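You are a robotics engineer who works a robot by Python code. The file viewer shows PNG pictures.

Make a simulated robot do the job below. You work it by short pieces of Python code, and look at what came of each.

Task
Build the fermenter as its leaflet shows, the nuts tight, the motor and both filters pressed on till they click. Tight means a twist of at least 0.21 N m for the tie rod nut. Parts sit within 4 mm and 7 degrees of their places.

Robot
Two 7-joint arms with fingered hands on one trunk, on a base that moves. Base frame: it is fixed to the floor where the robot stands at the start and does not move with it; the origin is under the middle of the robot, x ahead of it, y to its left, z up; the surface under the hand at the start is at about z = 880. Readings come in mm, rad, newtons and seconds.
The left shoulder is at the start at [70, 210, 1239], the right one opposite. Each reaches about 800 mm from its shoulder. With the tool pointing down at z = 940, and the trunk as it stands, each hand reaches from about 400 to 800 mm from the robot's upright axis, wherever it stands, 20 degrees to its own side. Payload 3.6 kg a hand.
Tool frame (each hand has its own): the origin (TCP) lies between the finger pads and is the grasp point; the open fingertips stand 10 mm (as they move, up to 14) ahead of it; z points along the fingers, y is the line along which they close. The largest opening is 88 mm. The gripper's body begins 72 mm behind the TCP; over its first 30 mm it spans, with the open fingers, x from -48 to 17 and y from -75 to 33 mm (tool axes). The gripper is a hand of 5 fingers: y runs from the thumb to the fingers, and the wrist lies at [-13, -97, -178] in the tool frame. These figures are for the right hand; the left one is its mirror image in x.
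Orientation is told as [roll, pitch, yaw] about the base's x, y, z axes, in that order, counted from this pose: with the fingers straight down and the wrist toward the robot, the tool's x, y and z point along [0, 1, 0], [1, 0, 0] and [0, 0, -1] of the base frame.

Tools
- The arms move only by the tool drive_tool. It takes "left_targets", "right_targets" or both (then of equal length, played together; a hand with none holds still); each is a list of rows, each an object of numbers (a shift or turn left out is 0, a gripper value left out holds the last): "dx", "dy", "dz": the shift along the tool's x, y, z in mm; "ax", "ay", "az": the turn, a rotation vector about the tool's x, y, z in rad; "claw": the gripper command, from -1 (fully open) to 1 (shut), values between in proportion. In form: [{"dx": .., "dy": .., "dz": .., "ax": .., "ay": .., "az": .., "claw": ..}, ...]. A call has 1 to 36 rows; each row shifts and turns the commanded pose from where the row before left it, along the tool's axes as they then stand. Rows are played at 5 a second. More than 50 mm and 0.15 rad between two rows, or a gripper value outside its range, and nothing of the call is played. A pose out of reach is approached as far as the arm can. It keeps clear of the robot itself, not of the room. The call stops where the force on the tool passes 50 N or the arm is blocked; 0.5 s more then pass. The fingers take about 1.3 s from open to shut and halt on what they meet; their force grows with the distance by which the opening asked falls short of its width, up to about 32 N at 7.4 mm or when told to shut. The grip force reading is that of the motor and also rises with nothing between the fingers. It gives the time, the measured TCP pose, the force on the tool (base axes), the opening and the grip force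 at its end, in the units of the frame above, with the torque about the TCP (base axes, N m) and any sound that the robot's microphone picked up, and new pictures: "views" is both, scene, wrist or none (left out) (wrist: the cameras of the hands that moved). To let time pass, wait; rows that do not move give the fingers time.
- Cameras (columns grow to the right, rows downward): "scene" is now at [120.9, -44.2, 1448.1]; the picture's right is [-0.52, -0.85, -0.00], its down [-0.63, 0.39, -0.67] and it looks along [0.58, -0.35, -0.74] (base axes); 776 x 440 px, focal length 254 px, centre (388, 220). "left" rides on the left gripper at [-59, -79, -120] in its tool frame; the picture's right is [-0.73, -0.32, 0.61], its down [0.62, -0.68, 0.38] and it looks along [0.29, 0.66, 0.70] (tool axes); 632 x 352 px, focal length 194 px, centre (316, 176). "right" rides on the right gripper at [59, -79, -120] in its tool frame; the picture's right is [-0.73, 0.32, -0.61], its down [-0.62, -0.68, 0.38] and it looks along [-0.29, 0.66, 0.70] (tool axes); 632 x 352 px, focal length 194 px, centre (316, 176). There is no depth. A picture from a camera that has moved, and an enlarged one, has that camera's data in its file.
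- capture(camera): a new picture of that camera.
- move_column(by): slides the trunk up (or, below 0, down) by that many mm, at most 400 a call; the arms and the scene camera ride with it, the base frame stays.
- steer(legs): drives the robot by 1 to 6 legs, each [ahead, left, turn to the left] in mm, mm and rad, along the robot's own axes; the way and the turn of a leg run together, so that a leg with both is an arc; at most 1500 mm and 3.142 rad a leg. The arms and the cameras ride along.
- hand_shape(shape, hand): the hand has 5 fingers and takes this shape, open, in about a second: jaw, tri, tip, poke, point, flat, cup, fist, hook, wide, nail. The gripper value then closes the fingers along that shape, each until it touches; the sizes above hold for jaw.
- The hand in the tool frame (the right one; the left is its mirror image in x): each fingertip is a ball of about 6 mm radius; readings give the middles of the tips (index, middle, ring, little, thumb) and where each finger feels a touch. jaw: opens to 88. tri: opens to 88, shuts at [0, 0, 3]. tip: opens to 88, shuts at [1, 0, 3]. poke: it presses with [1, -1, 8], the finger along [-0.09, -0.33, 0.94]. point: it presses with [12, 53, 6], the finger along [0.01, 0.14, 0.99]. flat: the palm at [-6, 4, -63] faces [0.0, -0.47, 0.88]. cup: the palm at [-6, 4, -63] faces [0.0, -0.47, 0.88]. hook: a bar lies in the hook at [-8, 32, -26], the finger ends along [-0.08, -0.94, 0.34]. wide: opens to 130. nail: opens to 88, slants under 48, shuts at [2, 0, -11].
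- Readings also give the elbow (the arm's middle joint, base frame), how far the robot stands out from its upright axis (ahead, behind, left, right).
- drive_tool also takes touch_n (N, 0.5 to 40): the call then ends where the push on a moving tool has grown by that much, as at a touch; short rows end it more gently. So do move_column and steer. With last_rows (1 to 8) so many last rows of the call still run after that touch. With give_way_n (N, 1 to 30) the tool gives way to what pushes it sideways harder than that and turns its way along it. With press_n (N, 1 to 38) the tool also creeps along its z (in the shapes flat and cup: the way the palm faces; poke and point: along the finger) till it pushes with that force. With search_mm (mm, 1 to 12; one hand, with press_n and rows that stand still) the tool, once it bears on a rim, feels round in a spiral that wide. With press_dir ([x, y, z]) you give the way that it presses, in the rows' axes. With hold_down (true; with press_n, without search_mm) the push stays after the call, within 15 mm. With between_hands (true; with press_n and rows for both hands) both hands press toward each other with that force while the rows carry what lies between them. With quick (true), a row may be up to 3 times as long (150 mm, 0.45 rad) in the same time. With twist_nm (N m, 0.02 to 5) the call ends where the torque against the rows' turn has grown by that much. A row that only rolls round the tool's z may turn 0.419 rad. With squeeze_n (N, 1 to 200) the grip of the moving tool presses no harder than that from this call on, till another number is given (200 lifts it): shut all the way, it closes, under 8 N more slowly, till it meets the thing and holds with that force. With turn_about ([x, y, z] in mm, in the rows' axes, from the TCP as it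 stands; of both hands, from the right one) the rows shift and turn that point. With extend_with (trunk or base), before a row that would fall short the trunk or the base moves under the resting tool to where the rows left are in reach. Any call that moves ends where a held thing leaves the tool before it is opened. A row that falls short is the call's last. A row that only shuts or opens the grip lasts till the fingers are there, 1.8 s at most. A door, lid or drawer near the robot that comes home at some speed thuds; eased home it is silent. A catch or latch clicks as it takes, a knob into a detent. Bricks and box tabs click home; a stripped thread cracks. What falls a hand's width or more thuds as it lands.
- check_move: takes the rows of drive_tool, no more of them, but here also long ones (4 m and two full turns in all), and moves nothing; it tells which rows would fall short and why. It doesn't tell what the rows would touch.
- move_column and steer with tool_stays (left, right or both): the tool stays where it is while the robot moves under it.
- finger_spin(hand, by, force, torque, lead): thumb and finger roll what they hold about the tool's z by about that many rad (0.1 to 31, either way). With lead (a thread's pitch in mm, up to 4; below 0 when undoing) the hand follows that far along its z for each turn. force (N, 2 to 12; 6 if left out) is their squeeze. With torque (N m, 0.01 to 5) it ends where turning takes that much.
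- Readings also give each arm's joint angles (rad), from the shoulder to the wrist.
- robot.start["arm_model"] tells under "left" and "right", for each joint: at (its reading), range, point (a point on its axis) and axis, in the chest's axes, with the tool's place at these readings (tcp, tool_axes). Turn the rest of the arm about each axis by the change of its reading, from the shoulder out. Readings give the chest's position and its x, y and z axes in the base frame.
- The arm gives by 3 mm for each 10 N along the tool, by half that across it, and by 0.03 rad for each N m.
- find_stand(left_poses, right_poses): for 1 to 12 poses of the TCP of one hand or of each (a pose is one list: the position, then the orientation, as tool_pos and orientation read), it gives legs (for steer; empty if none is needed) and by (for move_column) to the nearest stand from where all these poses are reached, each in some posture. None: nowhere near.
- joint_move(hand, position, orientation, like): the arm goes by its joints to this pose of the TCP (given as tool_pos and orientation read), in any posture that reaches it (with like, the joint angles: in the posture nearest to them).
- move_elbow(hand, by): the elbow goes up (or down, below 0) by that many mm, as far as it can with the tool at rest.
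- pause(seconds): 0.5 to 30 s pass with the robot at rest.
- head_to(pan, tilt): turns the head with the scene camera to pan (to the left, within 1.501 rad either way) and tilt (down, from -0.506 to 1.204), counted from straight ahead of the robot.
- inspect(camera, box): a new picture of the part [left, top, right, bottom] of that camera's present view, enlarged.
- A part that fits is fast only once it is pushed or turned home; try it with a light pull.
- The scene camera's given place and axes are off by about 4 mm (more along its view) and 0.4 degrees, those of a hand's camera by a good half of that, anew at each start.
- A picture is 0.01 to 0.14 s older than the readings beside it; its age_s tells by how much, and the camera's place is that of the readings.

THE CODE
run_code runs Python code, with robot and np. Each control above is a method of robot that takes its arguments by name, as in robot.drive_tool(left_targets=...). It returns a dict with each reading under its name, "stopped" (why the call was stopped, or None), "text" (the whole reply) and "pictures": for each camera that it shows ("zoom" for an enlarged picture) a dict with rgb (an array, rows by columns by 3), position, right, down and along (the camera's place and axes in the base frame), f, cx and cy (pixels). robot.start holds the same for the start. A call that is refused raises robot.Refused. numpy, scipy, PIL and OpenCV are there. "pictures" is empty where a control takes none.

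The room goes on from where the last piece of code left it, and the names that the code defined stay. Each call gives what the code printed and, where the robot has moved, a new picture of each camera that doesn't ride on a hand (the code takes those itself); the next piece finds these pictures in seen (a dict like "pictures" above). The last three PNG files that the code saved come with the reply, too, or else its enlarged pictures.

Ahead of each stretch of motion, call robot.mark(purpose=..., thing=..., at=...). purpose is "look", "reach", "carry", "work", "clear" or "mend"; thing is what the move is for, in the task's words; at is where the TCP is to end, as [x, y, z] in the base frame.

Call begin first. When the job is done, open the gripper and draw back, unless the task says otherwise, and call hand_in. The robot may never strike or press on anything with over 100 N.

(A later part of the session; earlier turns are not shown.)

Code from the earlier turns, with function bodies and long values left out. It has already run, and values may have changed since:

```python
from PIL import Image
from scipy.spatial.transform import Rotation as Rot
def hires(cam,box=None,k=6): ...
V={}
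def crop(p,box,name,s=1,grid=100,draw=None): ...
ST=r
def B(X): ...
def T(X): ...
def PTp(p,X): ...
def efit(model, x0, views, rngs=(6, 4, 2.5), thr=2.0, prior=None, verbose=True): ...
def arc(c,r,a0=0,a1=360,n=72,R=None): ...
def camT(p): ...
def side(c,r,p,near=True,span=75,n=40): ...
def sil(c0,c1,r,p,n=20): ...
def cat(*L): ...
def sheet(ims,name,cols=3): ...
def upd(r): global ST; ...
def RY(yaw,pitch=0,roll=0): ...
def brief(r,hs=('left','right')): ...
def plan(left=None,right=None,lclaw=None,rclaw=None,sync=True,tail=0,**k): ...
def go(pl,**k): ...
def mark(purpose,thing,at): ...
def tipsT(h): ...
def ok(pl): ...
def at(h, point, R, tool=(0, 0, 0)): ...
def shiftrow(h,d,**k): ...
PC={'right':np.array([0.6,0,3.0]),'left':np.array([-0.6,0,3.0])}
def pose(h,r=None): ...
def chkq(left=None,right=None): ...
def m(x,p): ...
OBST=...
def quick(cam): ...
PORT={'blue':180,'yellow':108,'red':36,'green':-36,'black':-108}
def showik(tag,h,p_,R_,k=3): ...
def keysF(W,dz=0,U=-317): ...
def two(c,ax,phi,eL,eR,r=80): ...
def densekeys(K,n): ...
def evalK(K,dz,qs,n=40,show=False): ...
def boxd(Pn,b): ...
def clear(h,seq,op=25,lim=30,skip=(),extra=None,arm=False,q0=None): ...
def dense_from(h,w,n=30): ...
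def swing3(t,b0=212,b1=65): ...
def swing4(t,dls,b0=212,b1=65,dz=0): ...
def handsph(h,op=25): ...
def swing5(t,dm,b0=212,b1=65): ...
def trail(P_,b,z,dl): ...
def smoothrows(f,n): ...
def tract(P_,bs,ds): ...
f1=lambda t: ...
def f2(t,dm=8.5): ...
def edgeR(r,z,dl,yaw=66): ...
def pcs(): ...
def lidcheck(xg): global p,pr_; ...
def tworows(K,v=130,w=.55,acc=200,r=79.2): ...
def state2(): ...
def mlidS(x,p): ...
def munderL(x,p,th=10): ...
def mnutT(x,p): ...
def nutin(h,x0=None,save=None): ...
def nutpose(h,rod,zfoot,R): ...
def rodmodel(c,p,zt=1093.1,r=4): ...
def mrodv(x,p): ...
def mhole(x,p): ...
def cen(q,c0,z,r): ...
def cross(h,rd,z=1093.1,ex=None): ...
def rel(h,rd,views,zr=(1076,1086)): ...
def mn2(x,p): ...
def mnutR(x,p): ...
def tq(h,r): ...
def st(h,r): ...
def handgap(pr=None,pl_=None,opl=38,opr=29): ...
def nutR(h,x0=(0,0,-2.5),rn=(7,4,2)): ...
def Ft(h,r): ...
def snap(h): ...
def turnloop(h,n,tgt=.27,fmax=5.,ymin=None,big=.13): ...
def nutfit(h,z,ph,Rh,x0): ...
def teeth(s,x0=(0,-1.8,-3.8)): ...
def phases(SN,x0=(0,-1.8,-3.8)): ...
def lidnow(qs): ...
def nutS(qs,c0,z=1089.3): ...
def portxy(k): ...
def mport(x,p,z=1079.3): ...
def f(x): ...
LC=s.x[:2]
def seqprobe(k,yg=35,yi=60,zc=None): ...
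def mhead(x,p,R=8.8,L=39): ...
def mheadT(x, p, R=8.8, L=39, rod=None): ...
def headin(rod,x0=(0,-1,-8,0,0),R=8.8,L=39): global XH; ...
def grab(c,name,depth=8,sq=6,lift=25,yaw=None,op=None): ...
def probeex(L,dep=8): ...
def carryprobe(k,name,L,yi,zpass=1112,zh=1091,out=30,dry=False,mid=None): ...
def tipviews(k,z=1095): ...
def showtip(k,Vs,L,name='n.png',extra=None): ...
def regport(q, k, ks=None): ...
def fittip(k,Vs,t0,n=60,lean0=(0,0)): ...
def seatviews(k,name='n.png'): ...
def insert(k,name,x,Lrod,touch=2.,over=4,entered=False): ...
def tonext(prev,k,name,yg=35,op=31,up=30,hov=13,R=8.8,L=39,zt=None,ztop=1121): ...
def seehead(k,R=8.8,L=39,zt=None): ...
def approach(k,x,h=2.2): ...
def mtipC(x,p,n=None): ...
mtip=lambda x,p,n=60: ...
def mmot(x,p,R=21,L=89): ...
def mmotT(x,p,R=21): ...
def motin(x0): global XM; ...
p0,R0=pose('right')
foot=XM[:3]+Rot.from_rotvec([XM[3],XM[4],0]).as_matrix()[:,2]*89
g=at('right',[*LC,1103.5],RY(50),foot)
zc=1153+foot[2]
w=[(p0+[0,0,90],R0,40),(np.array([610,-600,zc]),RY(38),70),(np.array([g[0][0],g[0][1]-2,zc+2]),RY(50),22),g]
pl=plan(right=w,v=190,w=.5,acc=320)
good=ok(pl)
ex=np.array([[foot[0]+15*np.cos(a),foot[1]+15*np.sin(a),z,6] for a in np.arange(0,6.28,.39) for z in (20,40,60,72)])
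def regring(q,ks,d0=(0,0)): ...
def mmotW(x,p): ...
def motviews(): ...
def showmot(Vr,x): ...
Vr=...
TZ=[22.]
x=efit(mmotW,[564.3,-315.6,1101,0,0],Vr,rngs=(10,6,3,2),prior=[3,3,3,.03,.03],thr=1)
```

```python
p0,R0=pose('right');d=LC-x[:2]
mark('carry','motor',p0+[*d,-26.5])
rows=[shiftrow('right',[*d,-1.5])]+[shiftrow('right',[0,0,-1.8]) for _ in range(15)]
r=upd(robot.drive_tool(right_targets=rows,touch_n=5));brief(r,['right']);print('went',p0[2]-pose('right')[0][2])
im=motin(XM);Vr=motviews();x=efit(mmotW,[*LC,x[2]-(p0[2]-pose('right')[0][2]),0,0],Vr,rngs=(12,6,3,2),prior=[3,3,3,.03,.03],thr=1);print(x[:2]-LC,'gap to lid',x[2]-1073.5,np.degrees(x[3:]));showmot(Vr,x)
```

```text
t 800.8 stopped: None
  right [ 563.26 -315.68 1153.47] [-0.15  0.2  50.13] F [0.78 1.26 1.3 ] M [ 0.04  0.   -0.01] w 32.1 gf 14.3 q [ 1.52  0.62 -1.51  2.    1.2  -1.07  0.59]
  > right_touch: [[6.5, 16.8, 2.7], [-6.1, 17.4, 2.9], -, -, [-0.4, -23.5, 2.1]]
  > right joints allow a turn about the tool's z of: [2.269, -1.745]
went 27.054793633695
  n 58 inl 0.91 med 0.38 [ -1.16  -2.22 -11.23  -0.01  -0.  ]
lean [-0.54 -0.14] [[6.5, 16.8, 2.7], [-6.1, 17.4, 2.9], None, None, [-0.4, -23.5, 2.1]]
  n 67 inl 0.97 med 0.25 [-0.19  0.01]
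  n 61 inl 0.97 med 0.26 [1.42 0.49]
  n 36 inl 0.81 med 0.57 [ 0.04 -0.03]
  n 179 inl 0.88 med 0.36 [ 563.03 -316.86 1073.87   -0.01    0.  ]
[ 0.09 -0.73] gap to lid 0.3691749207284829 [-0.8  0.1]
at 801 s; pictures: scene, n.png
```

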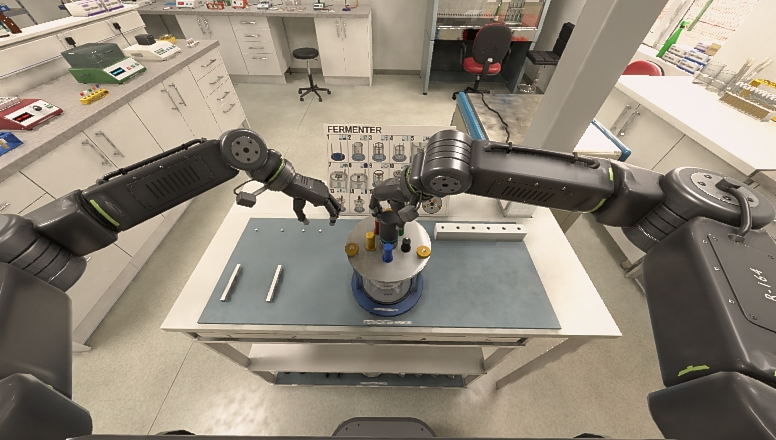

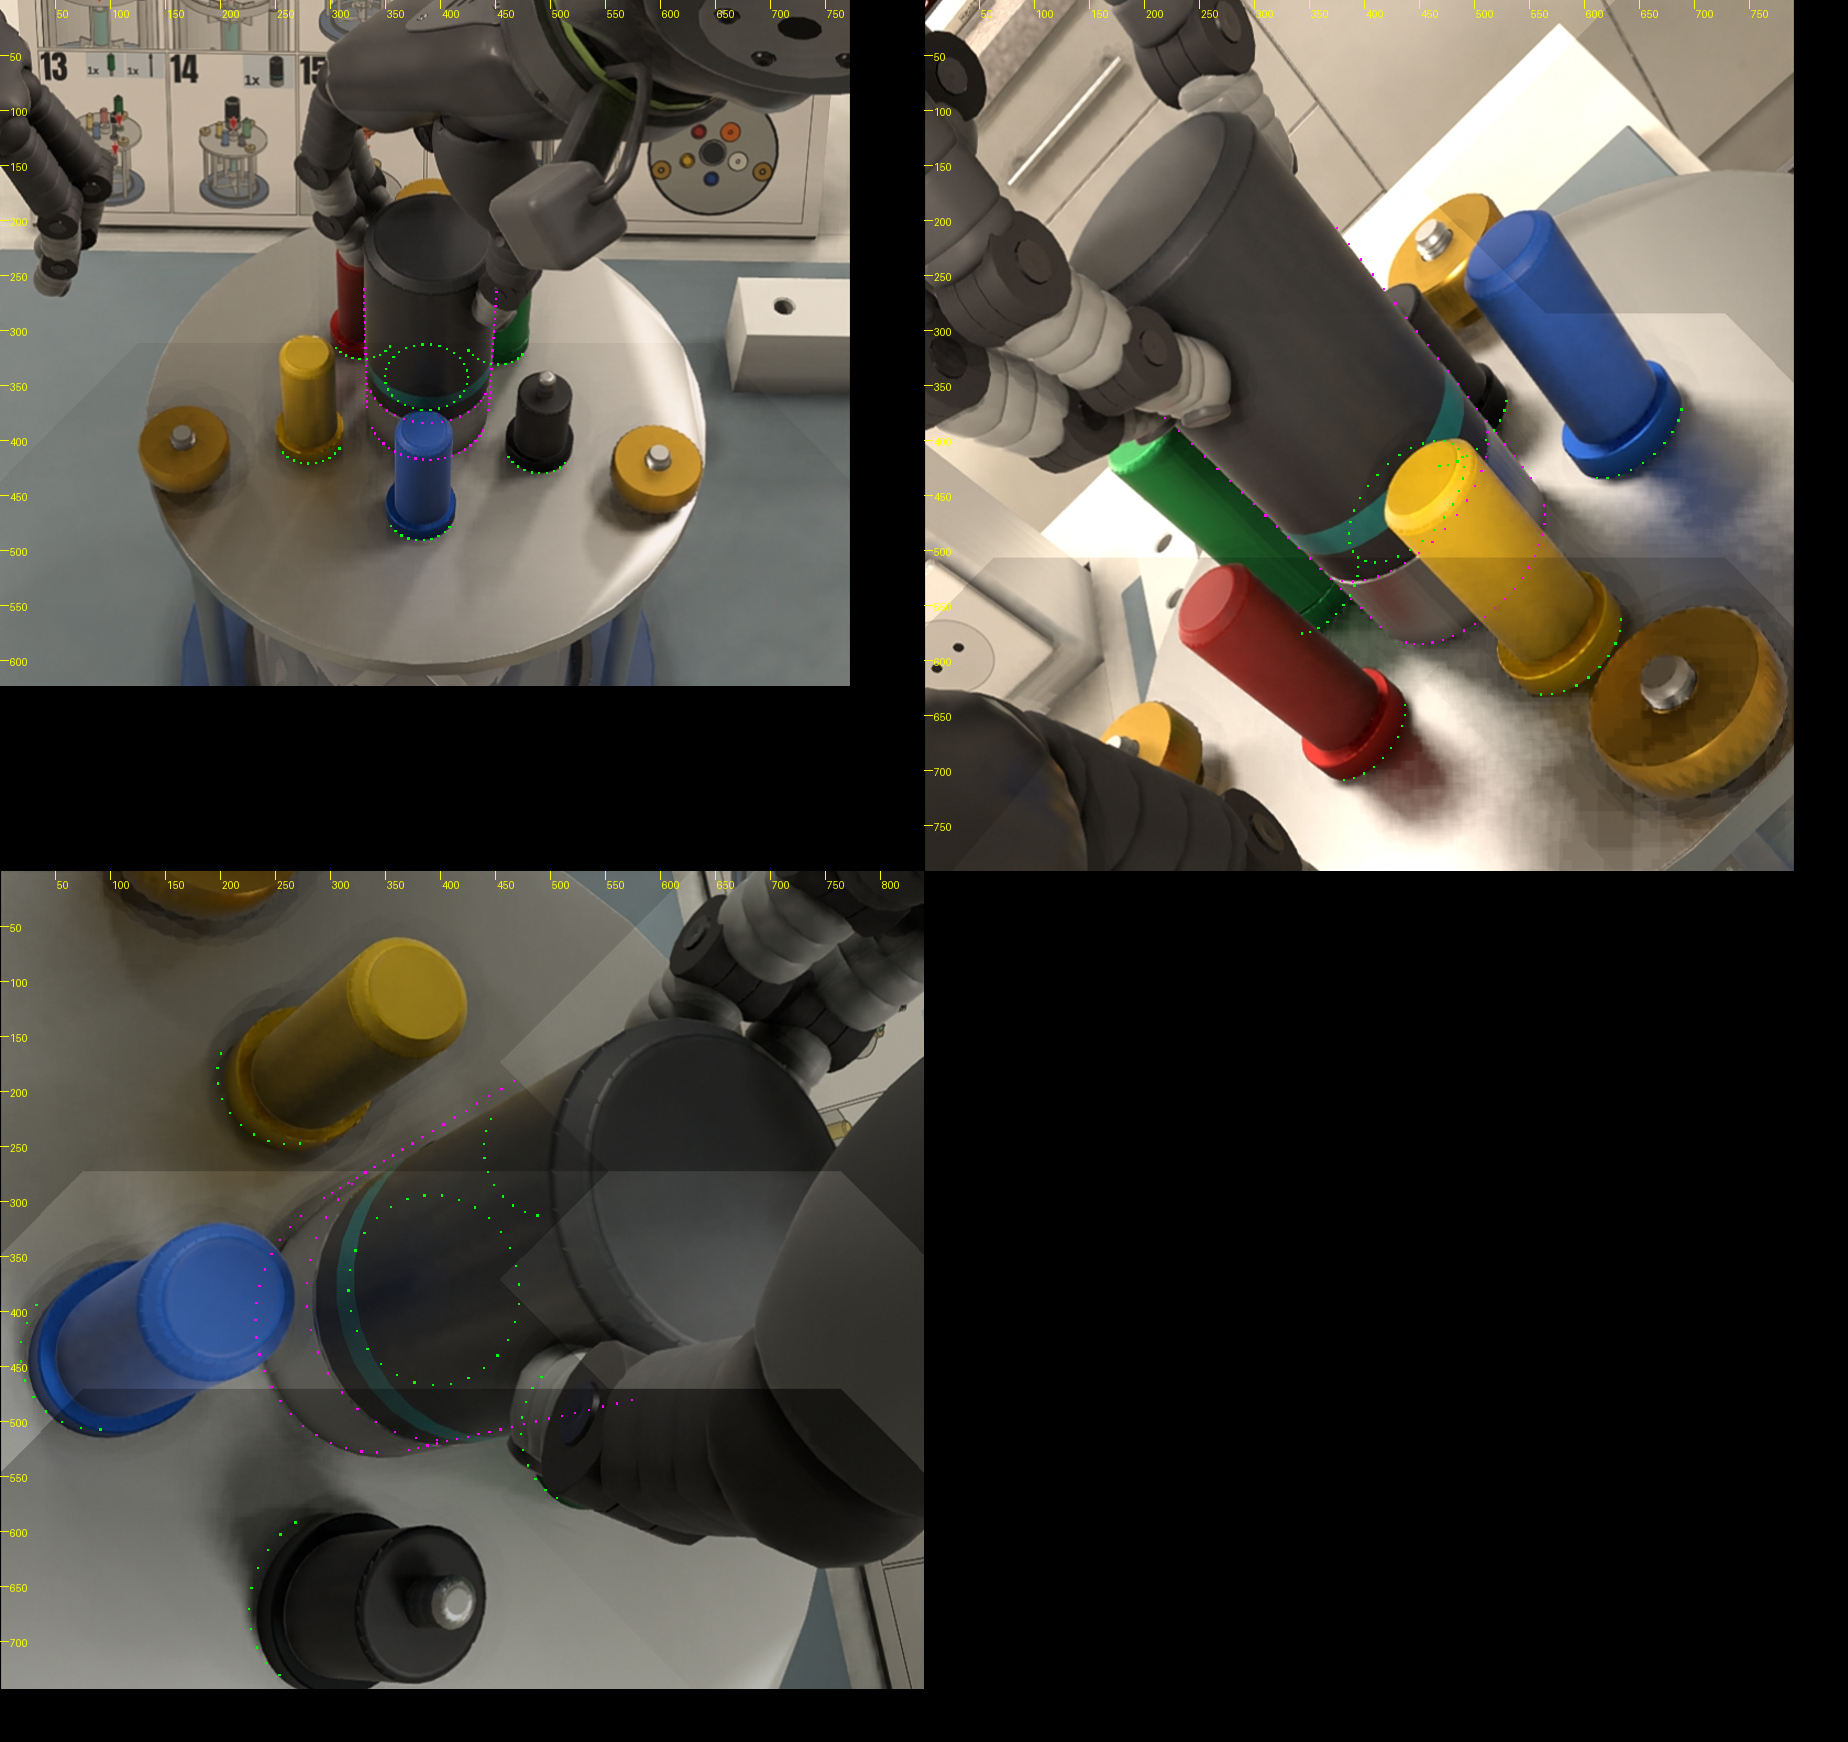

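```python
p0,R0=pose('right');mark('work','motor',p0-[0,0,2])
r=upd(robot.drive_tool(right_targets=[shiftrow('right',[0,0,-1.]) for _ in range(7)],touch_n=16,squeeze_n=19));brief(r,['right']);print([k for k in r if 'sound' in k or 'hear' in k])
sheet([motin(XM)],'n.png')
```

```text
t 802.4 stopped: None
  right [ 562.7  -314.15 1151.37] [-0.22  0.04 50.22] F [ 2.91 -0.73 11.6 ] M [-0.01  0.03 -0.03] w 30.9 gf 18.7 q [ 1.52  0.62 -1.51  2.    1.2  -1.06  0.59]
  > right_touch: [[5.9, 18.0, 3.6], [-7.2, 18.2, 3.5], -, -, [0.2, -22.6, 1.7]]
  > right joints allow a turn about the tool's z of: [2.269, -1.745]
  > heard: snap
['heard']
  n 58 inl 0.97 med 0.28 [ -1.51  -1.38 -12.26   0.01   0.01]
lean [0.38 0.47] [[5.9, 18.0, 3.6], [-7.2, 18.2, 3.5], None, None, [0.2, -22.6, 1.7]]
at 802 s; pictures: scene, n.png
```

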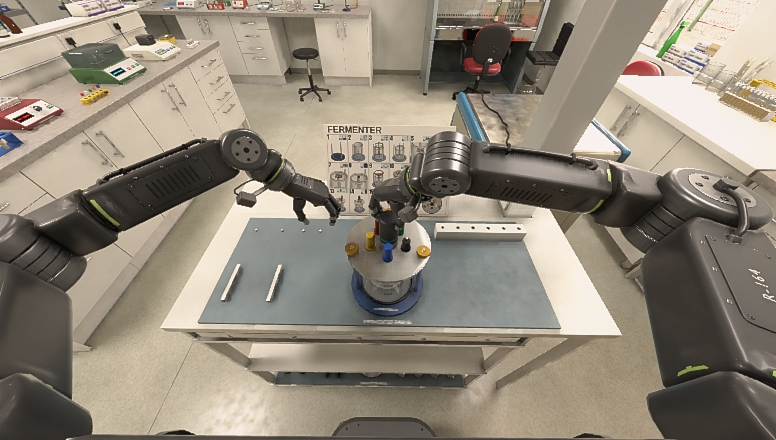

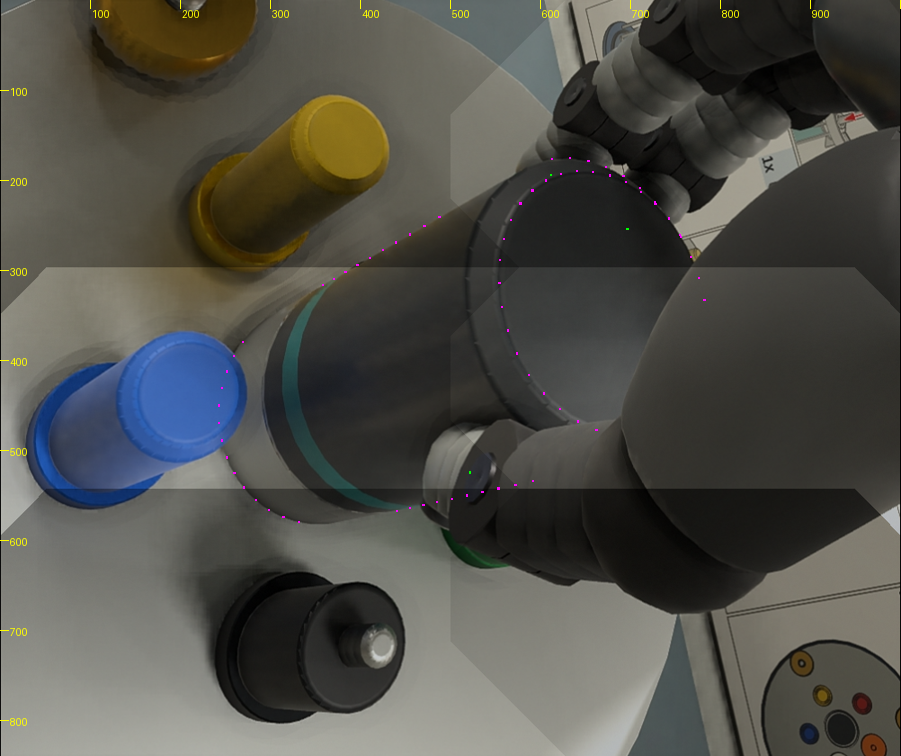

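```python
import inspect as _i
Vm=motviews()
sheet([crop(q,[0,0,q['rgb'].shape[1],q['rgb'].shape[0]],None,1.1,100) for q in Vm],'n.png',2)
print(pose('right'),ST.keys())
```

```text
n 68 inl 0.94 med 0.24 [-0.21  0.  ]
  n 64 inl 0.95 med 0.23 [1.42 0.41]
  n 48 inl 1.00 med 0.26 [-0.32 -0.01]
(array([ 562.7 , -314.15, 1151.37]), array([[-0.77,  0.64,  0.  ],
       [ 0.64,  0.77, -0.  ],
       [-0.  , -0.  , -1.  ]])) dict_keys(['stopped', 'text', 'time', 'left_tool_pos', 'left_orientation', 'left_force', 'left_wrist_torque', 'left_grip_width', 'left_gripper_force', 'left_shape', 'left_fingertips', 'left_joint angles', 'left_elbow', 'right_tool_pos', 'right_orientation', 'right_force', 'right_wrist_torque', 'right_grip_width', 'right_gripper_force', 'right_shape', 'right_fingertips', 'right_touch', 'right_joint angles', 'right_elbow', "right joints allow a turn about the tool's z of", 'trunk travel left (down, up)', 'robot x, y, heading', 'stands out', 'chest position', 'chest axes', 'head pan, tilt', 'heard', 'pictures'])
at 802 s; pictures: n.png
```

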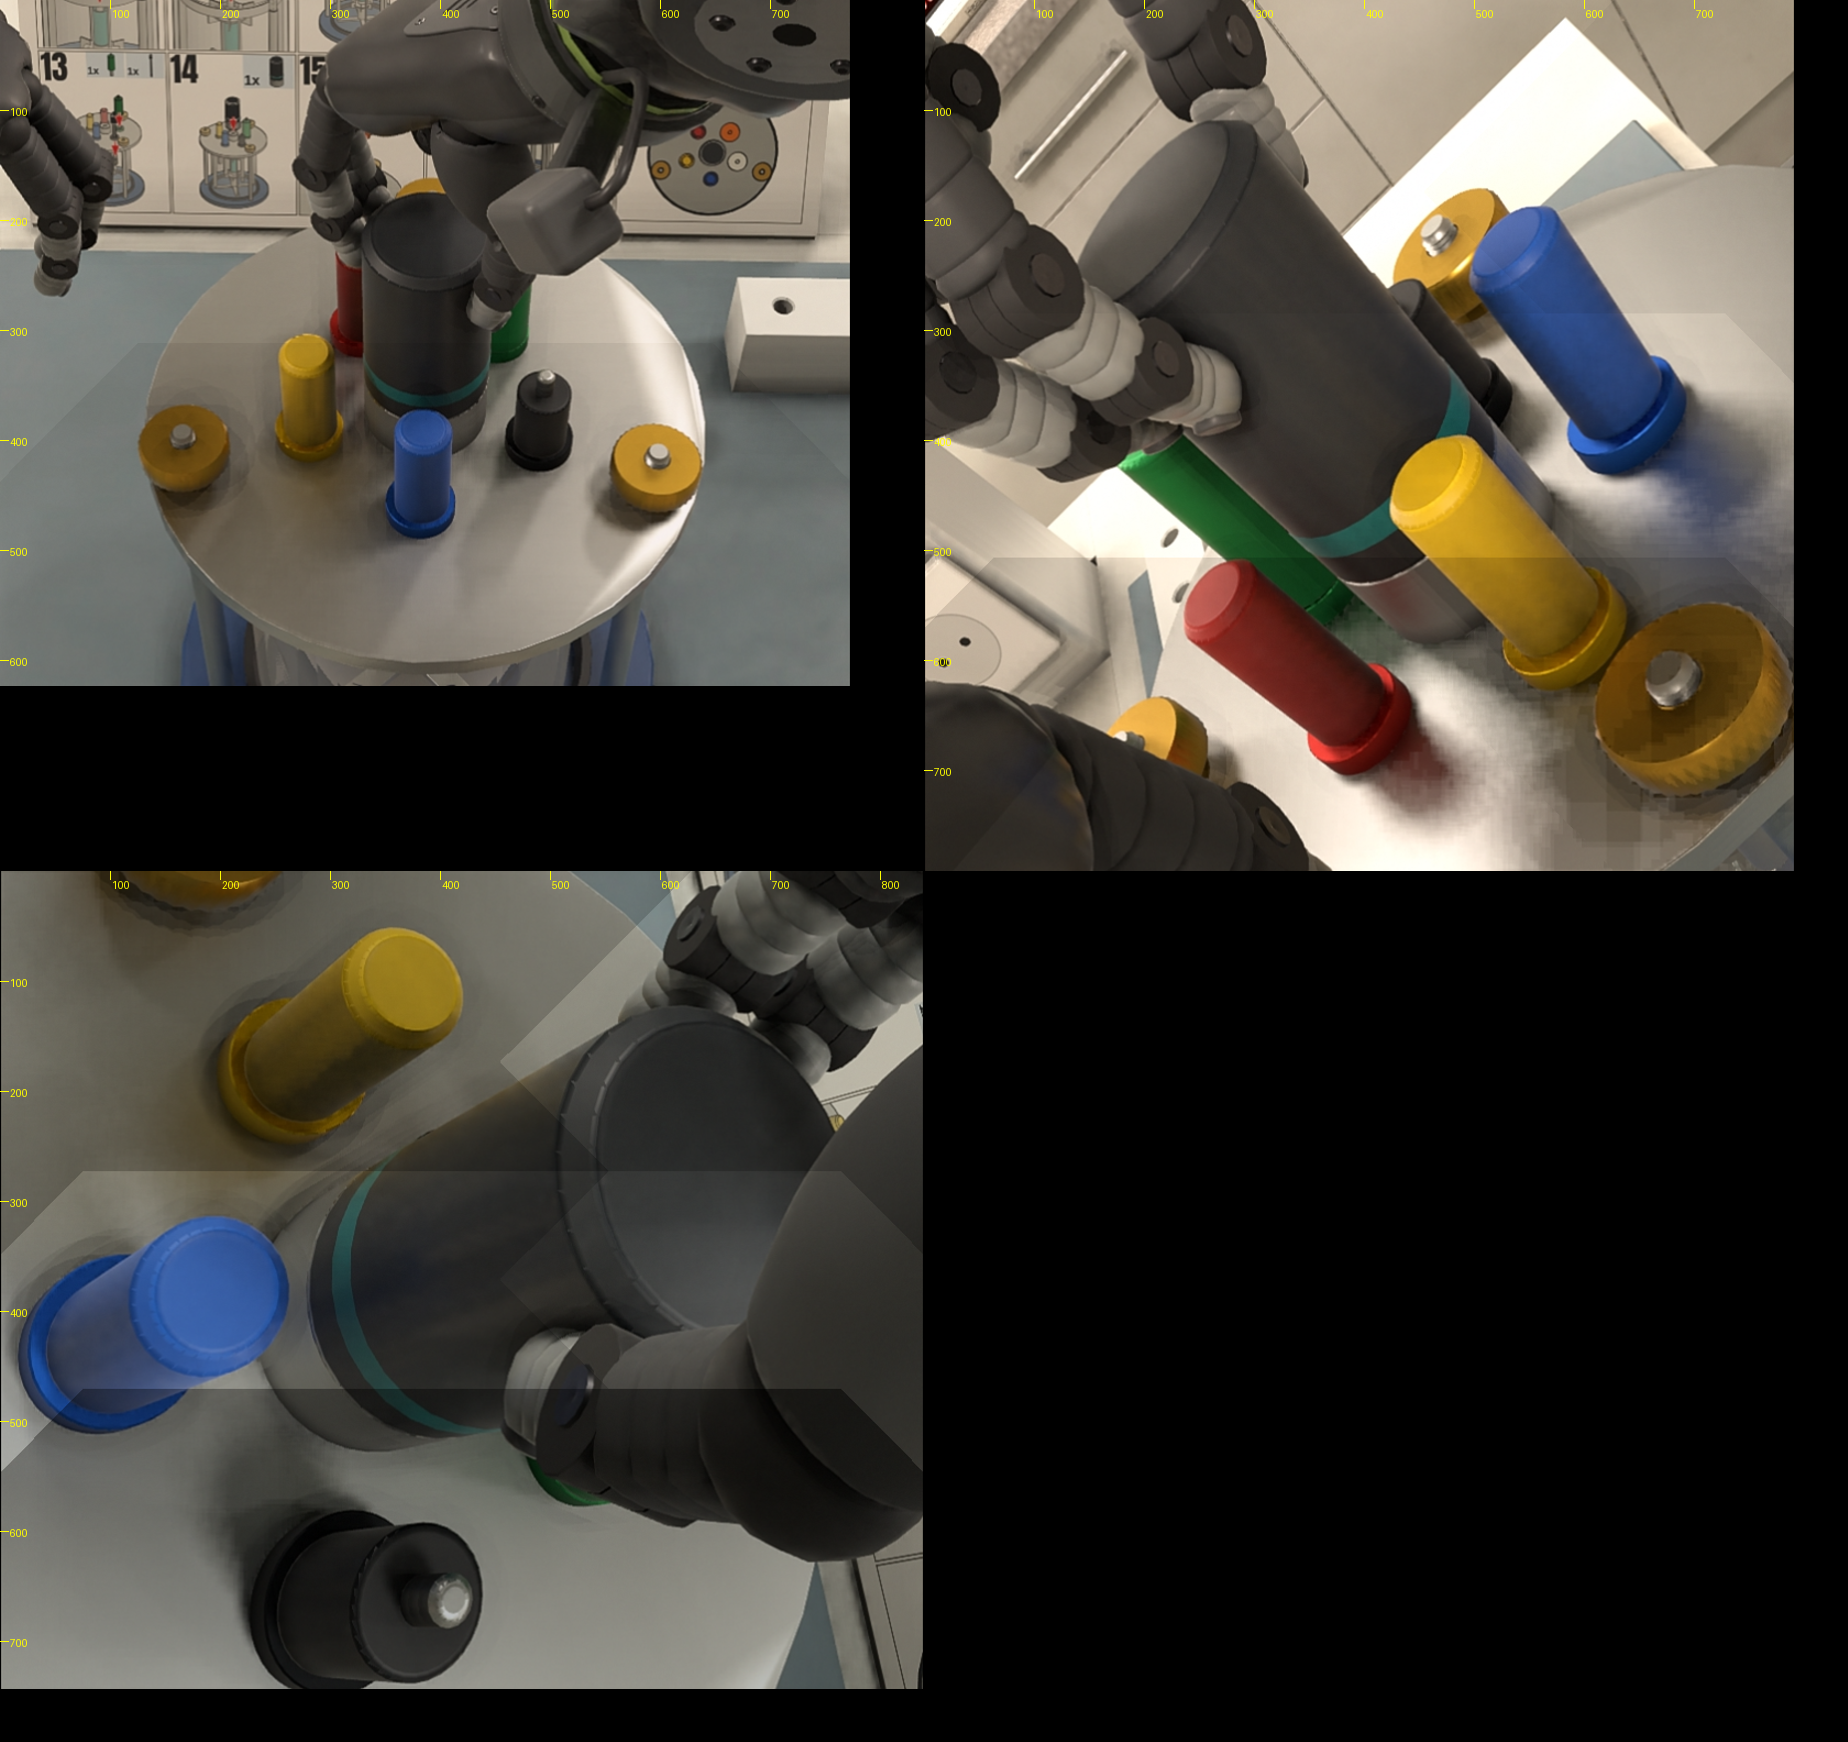

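```python
print(ST['right_force'],ST['heard'])
p0,R0=pose('right');mark('work','motor',p0+[0,0,1])
r=upd(robot.drive_tool(right_targets=[dict(dz=-1.5),dict(dz=-2),dict(dz=-1.5),dict(dz=-1),{},{}]));st('right',r);print(r['right_force'],pose('right')[0]-p0,r.get('heard'))
```

```text
[2.6, -1.5, 11.6] snap
  tq -0.020 F [-0.8  2.2 -1.8] w 30.9 gf 18.8 yaw 50.3 [[7.9, 20.1, 2.9], [-8.2, 21.4, 2.8], [-20.9, -4.6, -55.8], [0.5, -26.5, 1.9]] None
[2.3, 0.6, 1.8] [ 0.99 -0.4   0.93] None
at 804 s; pictures: scene
```

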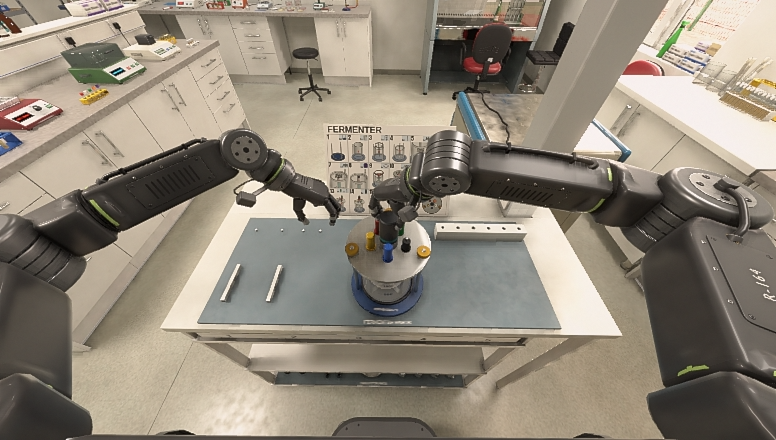

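```python
r=upd(robot.drive_tool(right_targets=[dict(dz=-1.5),dict(dz=-1.5),dict(dz=-1.2),{},{}]));st('right',r);print(r['right_force'],pose('right')[0]-p0,r.get('heard'))
```

```text
tq 0.030 F [-0.4  2.6  8.1] w 30.4 gf 18.8 yaw 50.1 [[7.9, 20.1, 2.9], [-8.2, 21.4, 2.8], [-20.9, -4.6, -55.8], [0.5, -26.5, 1.9]] None
[2.3, 1.1, -8.1] [ 1.49 -0.12  1.86] None
at 805 s; pictures: scene
```

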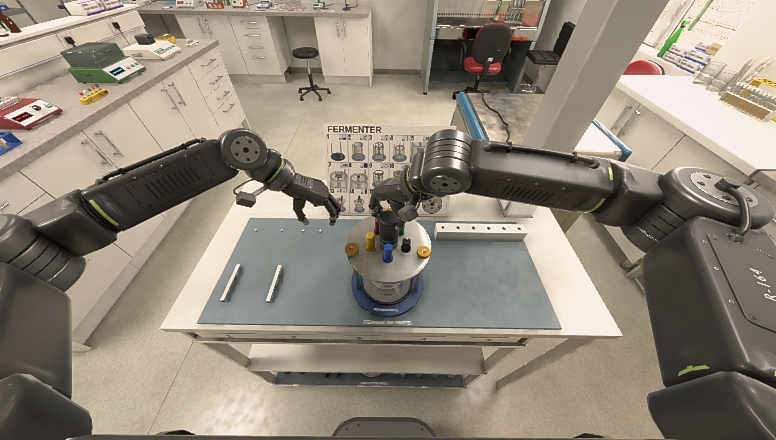

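```python
OBST['motor']=(*LC,21,1073,1164)
print(list(V.keys()))
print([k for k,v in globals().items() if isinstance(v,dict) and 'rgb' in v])
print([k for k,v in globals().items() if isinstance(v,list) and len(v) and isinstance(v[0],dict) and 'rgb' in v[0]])
import os;print(sorted(os.listdir('.'))[:200])
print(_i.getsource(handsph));print(PC)
```

```text
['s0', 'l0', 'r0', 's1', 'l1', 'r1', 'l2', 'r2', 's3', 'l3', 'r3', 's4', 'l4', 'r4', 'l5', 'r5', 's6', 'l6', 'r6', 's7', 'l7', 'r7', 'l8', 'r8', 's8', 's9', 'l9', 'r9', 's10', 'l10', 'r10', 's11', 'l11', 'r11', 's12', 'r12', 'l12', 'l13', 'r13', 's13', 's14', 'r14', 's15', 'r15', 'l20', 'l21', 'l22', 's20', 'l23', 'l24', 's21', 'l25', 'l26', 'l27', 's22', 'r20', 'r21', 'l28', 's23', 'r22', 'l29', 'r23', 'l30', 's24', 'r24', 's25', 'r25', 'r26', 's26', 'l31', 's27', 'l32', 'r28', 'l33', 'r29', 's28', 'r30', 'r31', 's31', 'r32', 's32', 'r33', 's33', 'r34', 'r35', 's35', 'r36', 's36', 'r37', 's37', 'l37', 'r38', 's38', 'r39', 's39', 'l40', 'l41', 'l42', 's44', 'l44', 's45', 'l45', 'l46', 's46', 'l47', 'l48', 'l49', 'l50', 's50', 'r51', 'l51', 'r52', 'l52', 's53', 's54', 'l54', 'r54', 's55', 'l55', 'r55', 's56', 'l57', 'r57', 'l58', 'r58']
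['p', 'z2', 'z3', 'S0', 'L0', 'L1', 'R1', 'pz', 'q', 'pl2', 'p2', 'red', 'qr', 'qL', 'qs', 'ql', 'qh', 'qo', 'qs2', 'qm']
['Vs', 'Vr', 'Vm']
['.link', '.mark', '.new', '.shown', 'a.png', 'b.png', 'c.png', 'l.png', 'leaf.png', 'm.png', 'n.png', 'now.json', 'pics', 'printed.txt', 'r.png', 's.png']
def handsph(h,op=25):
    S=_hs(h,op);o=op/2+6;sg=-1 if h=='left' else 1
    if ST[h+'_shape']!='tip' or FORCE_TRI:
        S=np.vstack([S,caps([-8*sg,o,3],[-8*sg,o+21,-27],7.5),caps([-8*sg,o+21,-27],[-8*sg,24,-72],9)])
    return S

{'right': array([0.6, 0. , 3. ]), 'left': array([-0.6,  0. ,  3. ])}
at 805 s; pictures: none, as the robot has not moved
```

```python
cands=[]
allv=dict(V);allv.update({'g_'+k:v for k,v in globals().items() if isinstance(v,dict) and 'rgb' in v})
for nm,c in (('orange',(684.5,-422.3,902)),('white',(759.6,-357.3,902))):
    L=[]
    for k,q in allv.items():
        try:
            u,v=PTp(q,np.array([c]))[0];d=np.linalg.norm(camT(q)-c)
            if (B(np.array(c))-np.array(q['position']))@np.array(q['along'])<0: continue
            H,W=q['rgb'].shape[:2]
            if 30<u<W-30 and 30<v<H-30: L.append((q['f']/d,k,u,v,camT(q).round(0)))
        except Exception as e: pass
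    L.sort(key=lambda x:-x[0]);print(nm,[(round(a,2),k,c_.tolist()) for a,k,u,v,c_ in L[:10]])
    cands+=L[:6]
ims=[]
for a,k,u,v,_ in cands:
    hw=int(a*32)+5;ims.append(crop(allv[k],[u-hw,v-hw,u+hw,v+hw],None,400/(2*hw),0))
sheet(ims,'n.png',4)
```

```text
orange [(np.float64(3.91), 'r12', [573.0, -511.0, 1105.0]), (np.float64(3.19), 'l27', [447.0, -237.0, 1108.0]), (np.float64(3.03), 'r4', [507.0, -458.0, 1167.0]), (np.float64(2.87), 'l31', [474.0, -293.0, 1224.0]), (np.float64(2.85), 'l24', [441.0, -233.0, 1172.0]), (np.float64(2.85), 'g_p2', [441.0, -233.0, 1172.0]), (np.float64(2.83), 'r13', [471.0, -316.0, 1238.0]), (np.float64(2.8), 'r24', [465.0, -315.0, 1239.0]), (np.float64(2.79), 'g_qh', [441.0, -413.0, 1242.0]), (np.float64(2.43), 'l4', [508.0, -181.0, 1166.0])]
white [(np.float64(3.15), 'g_qr', [557.0, -357.0, 1212.0]), (np.float64(2.96), 'l27', [447.0, -237.0, 1108.0]), (np.float64(2.68), 'l31', [474.0, -293.0, 1224.0]), (np.float64(2.62), 'r13', [471.0, -316.0, 1238.0]), (np.float64(2.59), 'r24', [465.0, -315.0, 1239.0]), (np.float64(2.56), 'r4', [507.0, -458.0, 1167.0]), (np.float64(2.49), 'g_qh', [441.0, -413.0, 1242.0]), (np.float64(2.4), 'l4', [508.0, -181.0, 1166.0]), (np.float64(2.3), 'l10', [565.0, -86.0, 1162.0]), (np.float64(2.18), 'l2', [517.0, 14.0, 1200.0])]
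at 805 s; pictures: n.png
```

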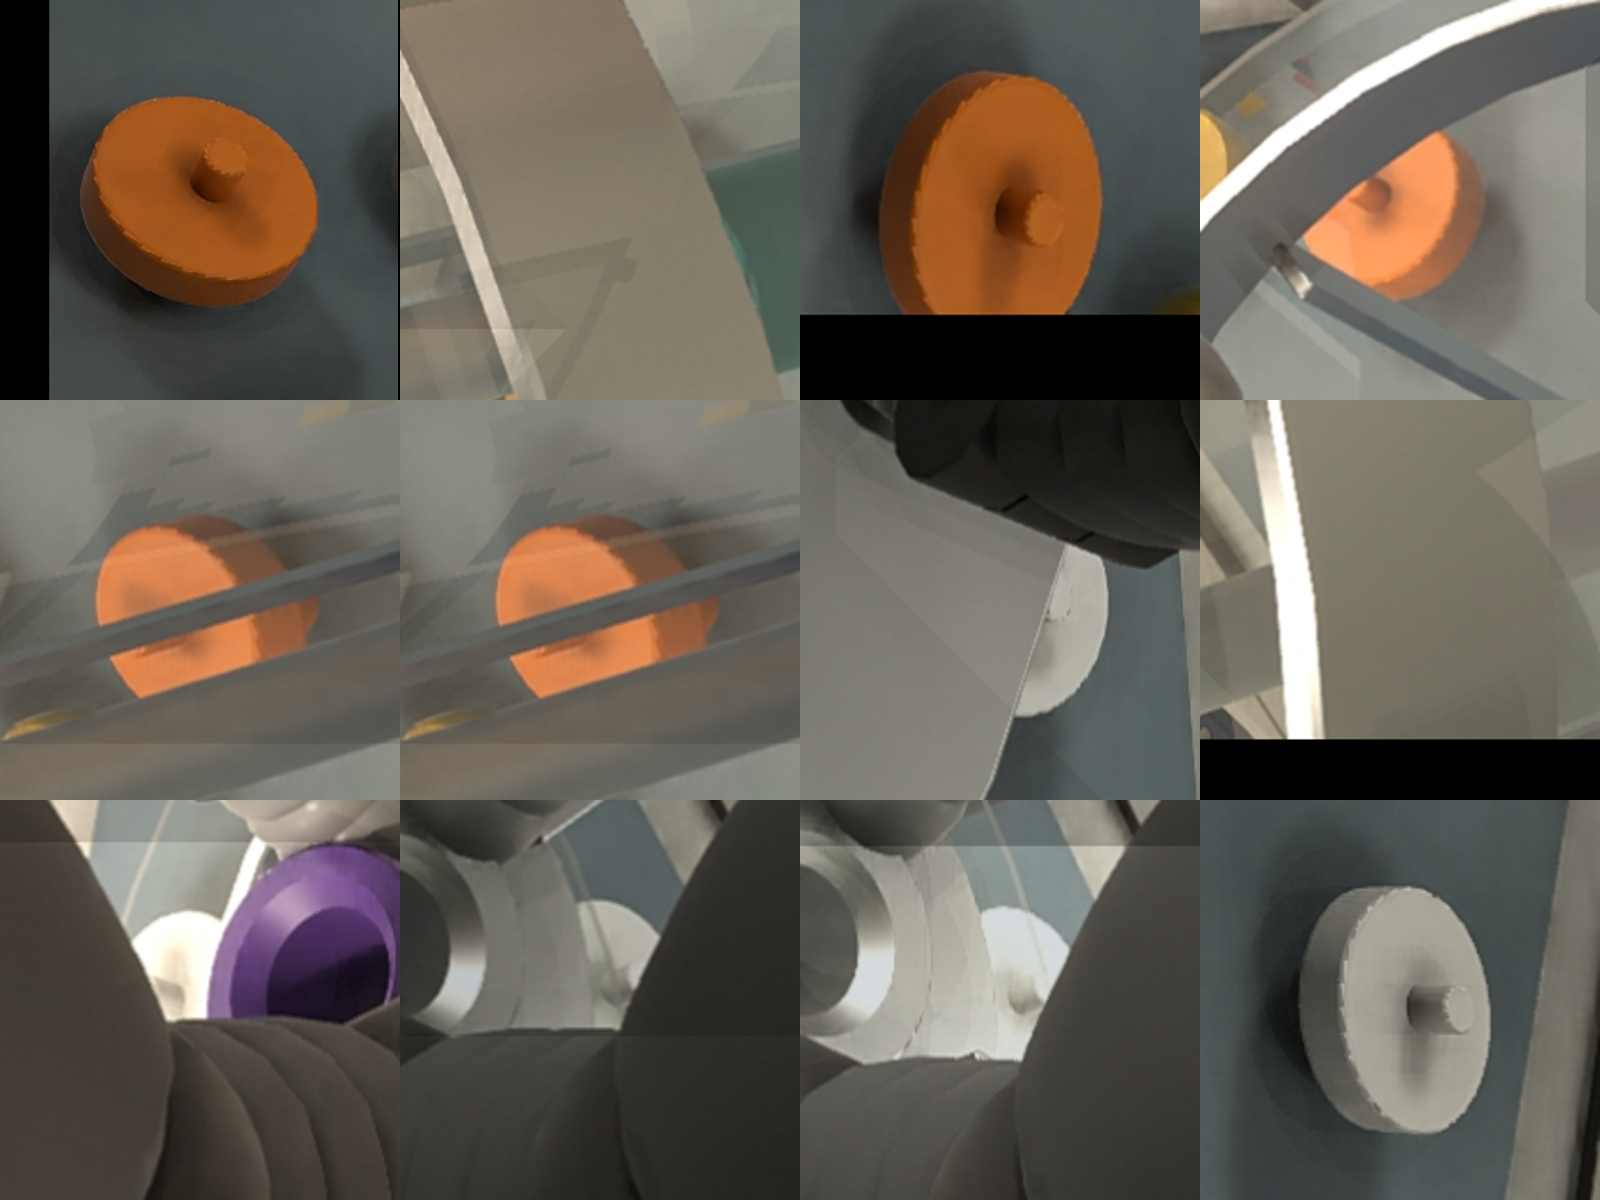

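View /tmp/leaf.png

```text
The path /tmp/leaf.png does not exist. Please provide a valid path.
```

```python
im=Image.open('leaf.png');print(im.size,os.getcwd());im2=im.copy();im2.thumbnail((1800,1800));im2.save('n.png')
```

```text
(776, 440) /workdir/runs/start0
at 805 s; pictures: n.png
```

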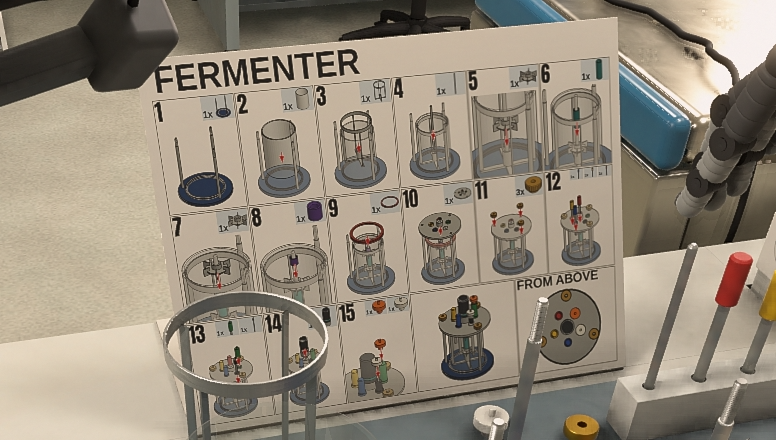

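```python
print(ST['chest position'],ST['trunk travel left (down, up)'],ST['robot x, y, heading'],ST['right_joint angles'],ST['head pan, tilt'])
print('chest T',T(np.array(ST['chest position'])), 'scene cam',camT(quick('scene')),'left cam',camT(quick('left')))
FW=np.array([759.6,-357.3,904.5]);FO=np.array([684.5,-422.3,904.5])
for nm,c in (('white',FW),('orange',FO)):
    for yaw in (30,45,60,75,90):
        g=at('right',c,RY(yaw),[0,-1,3])
        seq=[(g[0]+[0,0,z],g[1]) for z in (0,30,60,100,150,200)]
        print(nm,yaw,end=' ');clear('right',seq,op=48,lim=30,skip=(nm,'table'),arm=True)
        showik('   ','right',*g,k=1)
for k,z in (('black',1122),('green',1146)):
    for yaw in ((-35,-25,-18,-10,0) if k=='black' else (30,40,54,65)):
        g=at('right',[*portxy(k),z],RY(yaw),[0,-1,3])
        for op in (29,40):
            print(k,yaw,op,end=' ');clear('right',[(g[0]+[0,0,z_],g[1]) for z_ in (0,10,20,40)],op=op,lim=12,skip=('h'+k,'b'+k),arm=True)
```

```text
[2.0, -328.5, 1329.4] [-863.0, 77.0] [-7.4, -328.2, -0.274] [1.522, 0.616, -1.503, 2.004, 1.206, -1.075, 0.595] [0.002, 0.848]
chest T [  92.43 -315.24 1329.4 ] scene cam [ 215.53 -313.75 1541.66] left cam [ 522.53  -92.7  1237.67]
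white 30 right clear {'rodB': (6.3, 0, [59.0, -79.0, -120.0]), 'vessel': (11.3, 1, [59.0, -79.0, -120.0]), 'lid': (-9.9, 1, [59.0, -79.0, -120.0]), 'nutB': (-3.7, 2, [59.0, -79.0, -120.0]), 'leaflet': (11.4, 5, [-8.0, 51.0, -27.0])} of 6 ik err 0 margin 0.47
    right [(0.52, [1.0, 0.1, -1.3, 0.6, 1.1, -0.6, -0.0], [432.0, -531.0, 1181.0])]
white 45 right clear {'rodB': (29.7, 0, [59.0, -79.0, -120.0]), 'vessel': (21.0, 1, [59.0, -79.0, -120.0]), 'lid': (-1.6, 2, [59.0, -79.0, -120.0]), 'nutB': (19.7, 2, [59.0, -79.0, -120.0]), 'leaflet': (16.7, 4, [-38.0, 20.0, -75.0])} of 6 ik err 0 margin 0.33
    right [(0.33, [1.1, 0.0, -1.3, 0.4, 1.6, -0.7, -0.7], [439.0, -502.0, 1198.0])]
white 60 right clear {'lid': (16.6, 2, [59.0, -79.0, -120.0]), 'leaflet': (15.0, 4, [-38.0, 20.0, -75.0])} of 6 ik err 27 margin 0.25
    right []
white 75 right clear {'lid': (22.0, 0, [999.0, 999.0, 999.0]), 'leaflet': (16.3, 4, [-38.0, 20.0, -75.0])} of 6 ik err 1962 margin 0.00
    right []
white 90 right clear {'leaflet': (20.4, 5, [-38.0, 16.0, -44.0])} of 6 ik err 70 margin 0.01
    right []
orange 30 right clear {'vessel': (4.5, 0, [59.0, -79.0, -120.0]), 'lid': (-12.5, 1, [59.0, -79.0, -120.0]), 'nutC': (22.8, 2, [59.0, -79.0, -120.0]), 'rack': (13.4, 0, [-38.0, 6.0, -43.0])} of 6 ik err 0 margin 0.44
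    right [(0.69, [0.9, 0.5, -1.3, 1.3, 0.8, -0.7, 0.3], [386.0, -655.0, 1165.0])]
orange 45 right clear {'vessel': (29.5, 1, [59.0, -79.0, -120.0]), 'lid': (6.2, 1, [59.0, -79.0, -120.0]), 'white': (27.5, 0, [-8.0, 51.0, -27.0]), 'rack': (13.4, 0, [-38.0, -3.0, -42.0])} of 6 ik err 0 margin 0.49
    right [(0.84, [1.1, 0.5, -1.5, 1.2, 1.3, -0.6, -0.1], [405.0, -656.0, 1196.0])]
orange 60 right clear {'white': (28.8, 0, [-8.0, 51.0, -27.0]), 'rack': (18.5, 0, [-38.0, -3.0, -42.0])} of 6 ik err 0 margin 0.46
    right [(0.79, [1.1, 0.5, -1.6, 1.1, 1.7, -0.6, -0.7], [415.0, -644.0, 1204.0])]
orange 75 right clear {'rack': (26.4, 0, [-38.0, -3.0, -42.0])} of 6 ik err 0 margin 0.36
    right [(0.41, [1.4, 0.4, -2.2, 0.9, -0.5, 0.6, 1.7], [447.0, -607.0, 1251.0])]
orange 90 right clear {'base': (29.5, 0, [1.0, 33.0, -7.0]), 'lid': (25.9, 3, [6.0, 42.0, -45.0]), 'rack': (21.9, 0, [2.0, -42.0, -26.0])} of 6 ik err 0 margin 0.23
    right [(0.45, [1.3, 0.3, -2.0, 0.6, -0.6, 1.0, 1.5], [447.0, -576.0, 1225.0])]
black -35 29 right clear {'motor': (9.0, 2, [2.0, -30.0, -20.0])} of 4 ik err 0 margin 0.15
black -35 40 right clear {'hblue': (8.9, 0, [0.0, -28.0, -2.0]), 'motor': (11.7, 1, [2.0, -36.0, -20.0])} of 4 ik err 0 margin 0.15
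black -25 29 right clear {} of 4 ik err 0 margin 0.15
black -25 40 right clear {} of 4 ik err 0 margin 0.15
black -18 29 right clear {'hgreen': (11.8, 0, [2.0, 25.0, -11.0])} of 4 ik err 0 margin 0.15
black -18 40 right clear {'hgreen': (9.8, 0, [1.0, 29.0, -7.0])} of 4 ik err 0 margin 0.15
black -10 29 right clear {'hgreen': (9.1, 0, [2.0, 25.0, -11.0]), 'bgreen': (11.3, 0, [3.0, 28.0, -20.0])} of 4 ik err 0 margin 0.14
black -10 40 right clear {'hgreen': (6.1, 0, [1.0, 29.0, -7.0]), 'bgreen': (8.6, 0, [3.0, 34.0, -20.0])} of 4 ik err 0 margin 0.14
black 0 29 right clear {'hgreen': (6.6, 0, [2.0, 25.0, -11.0]), 'bgreen': (8.4, 0, [3.0, 28.0, -20.0]), 'motor': (7.1, 0, [6.0, 32.0, -45.0])} of 4 ik err 0 margin 0.13
black 0 40 right clear {'hgreen': (2.4, 0, [1.0, 29.0, -7.0]), 'bgreen': (4.3, 0, [3.0, 34.0, -20.0]), 'motor': (10.0, 0, [6.0, 38.0, -45.0])} of 4 ik err 0 margin 0.13
green 30 29 right clear {'motor': (6.3, 0, [2.0, -30.0, -20.0])} of 4 ik err 0 margin 0.32
green 30 40 right clear {'motor': (8.5, 0, [2.0, -36.0, -20.0])} of 4 ik err 0 margin 0.32
green 40 29 right clear {'motor': (10.9, 0, [2.0, -30.0, -20.0])} of 4 ik err 0 margin 0.38
green 40 40 right clear {} of 4 ik err 0 margin 0.38
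green 54 29 right clear {} of 4 ik err 0 margin 0.45
green 54 40 right clear {} of 4 ik err 0 margin 0.45
green 65 29 right clear {} of 4 ik err 0 margin 0.45
green 65 40 right clear {} of 4 ik err 0 margin 0.45
at 805 s; pictures: none, as the robot has not moved
```

```python
p0,R0=pose('right')
print([ (j['range']) for j in robot.start['arm_model']['right']['joints']] if 'joints' in robot.start['arm_model']['right'] else robot.start['arm_model']['right'].keys())
for yaw in (45,50,55,60):
    g=at('right',FW,RY(yaw),[0,-1,3])
    r_=chkq(right=[(p0+[0,0,40],R0),(np.array([690,-420,1190.]),g[1]),(np.array([755,-390,1000.]),g[1]),g])
    print(yaw,r_['text'][:400].replace('\n',' | '))
for yaw in (-30,-22,-15):
    g=at('right',[*portxy('black'),1122],RY(yaw),[0,-1,3])
    r_=chkq(right=[(p0+[0,0,40],R0),(g[0]+[0,-60,60],RY(20)),(g[0]+[0,0,30],g[1]),g])
    print(yaw,r_['text'][:400].replace('\n',' | '));showik('  ','right',*g,k=3);print('  gap',handgap(g,None,42,40))
```

```text
dict_keys(['at', 'range', 'point', 'axis', 'slides', 'tcp', 'tool_axes'])
45 every row is in reach | right fingertips at the last pose, as now bent (base frame): [[645.0, -536.0, 906.0], [654.0, -549.0, 906.0], [638.0, -573.0, 964.0], [642.0, -582.0, 968.0], [609.0, -565.0, 907.0]]
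50 right hand would fall short: row 4 (row 4: the arm is stretched; short by 5.0 mm and 0.0 rad; the last pose is in reach with the trunk moved by -50.0 mm; with extend_with the robot looks for a place from which the rows are in reach) | right fingertips at the last pose, as now bent (base frame): [[644.0, -534.0, 906.0], [653.0, -547.0, 906.0], [640.0, -572.0, 964.0], [644.0, -581.0, 968.0], [610.0, -
55 right hand would fall short: row 4 (row 4: the arm is stretched; short by 18.0 mm and 0.0 rad; the last pose is in reach with the trunk moved by -50.0 mm; with extend_with the robot looks for a place from which the rows are in reach) | right fingertips at the last pose, as now bent (base frame): [[642.0, -533.0, 906.0], [653.0, -545.0, 906.0], [641.0, -571.0, 964.0], [647.0, -579.0, 968.0], [611.0, 
60 right hand would fall short: row 4 (row 4: the arm is stretched; short by 33.0 mm and 0.0 rad; the last pose is in reach with the trunk moved by -50.0 mm; with extend_with the robot looks for a place from which the rows are in reach) | right fingertips at the last pose, as now bent (base frame): [[640.0, -532.0, 906.0], [652.0, -543.0, 906.0], [643.0, -570.0, 964.0], [649.0, -578.0, 968.0], [613.0, 
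-30 every row is in reach | right fingertips at the last pose, as now bent (base frame): [[449.0, -502.0, 1123.0], [438.0, -514.0, 1123.0], [411.0, -505.0, 1181.0], [403.0, -511.0, 1185.0], [411.0, -474.0, 1124.0]]
   right [(0.24, [2.2, 0.1, -2.3, 2.0, 1.4, -1.2, 2.4], [418.0, -529.0, 1501.0]), (0.19, [2.3, 0.0, -2.4, 2.0, -1.7, 1.1, -0.7], [406.0, -509.0, 1517.0])]
  gap 88.02878247465075
-22 every row is in reach | right fingertips at the last pose, as now bent (base frame): [[450.0, -499.0, 1123.0], [441.0, -512.0, 1123.0], [413.0, -507.0, 1181.0], [406.0, -514.0, 1185.0], [409.0, -477.0, 1124.0]]
   right [(0.26, [2.2, 0.1, -2.3, 2.1, -1.8, 1.1, -0.8], [418.0, -545.0, 1499.0]), (0.25, [2.2, 0.2, -2.3, 2.1, 1.3, -1.2, 2.3], [421.0, -550.0, 1494.0])]
  gap 100.3837643577063
-15 every row is in reach | right fingertips at the last pose, as now bent (base frame): [[450.0, -496.0, 1123.0], [443.0, -510.0, 1123.0], [415.0, -509.0, 1181.0], [409.0, -517.0, 1185.0], [407.0, -479.0, 1124.0]]
   right [(0.28, [2.2, 0.2, -2.3, 2.1, -1.9, 1.1, -0.9], [421.0, -564.0, 1491.0]), (0.26, [2.2, 0.2, -2.3, 2.1, 1.2, -1.2, 2.2], [424.0, -569.0, 1485.0])]
  gap 111.7251016229408
at 805 s; pictures: scene
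```

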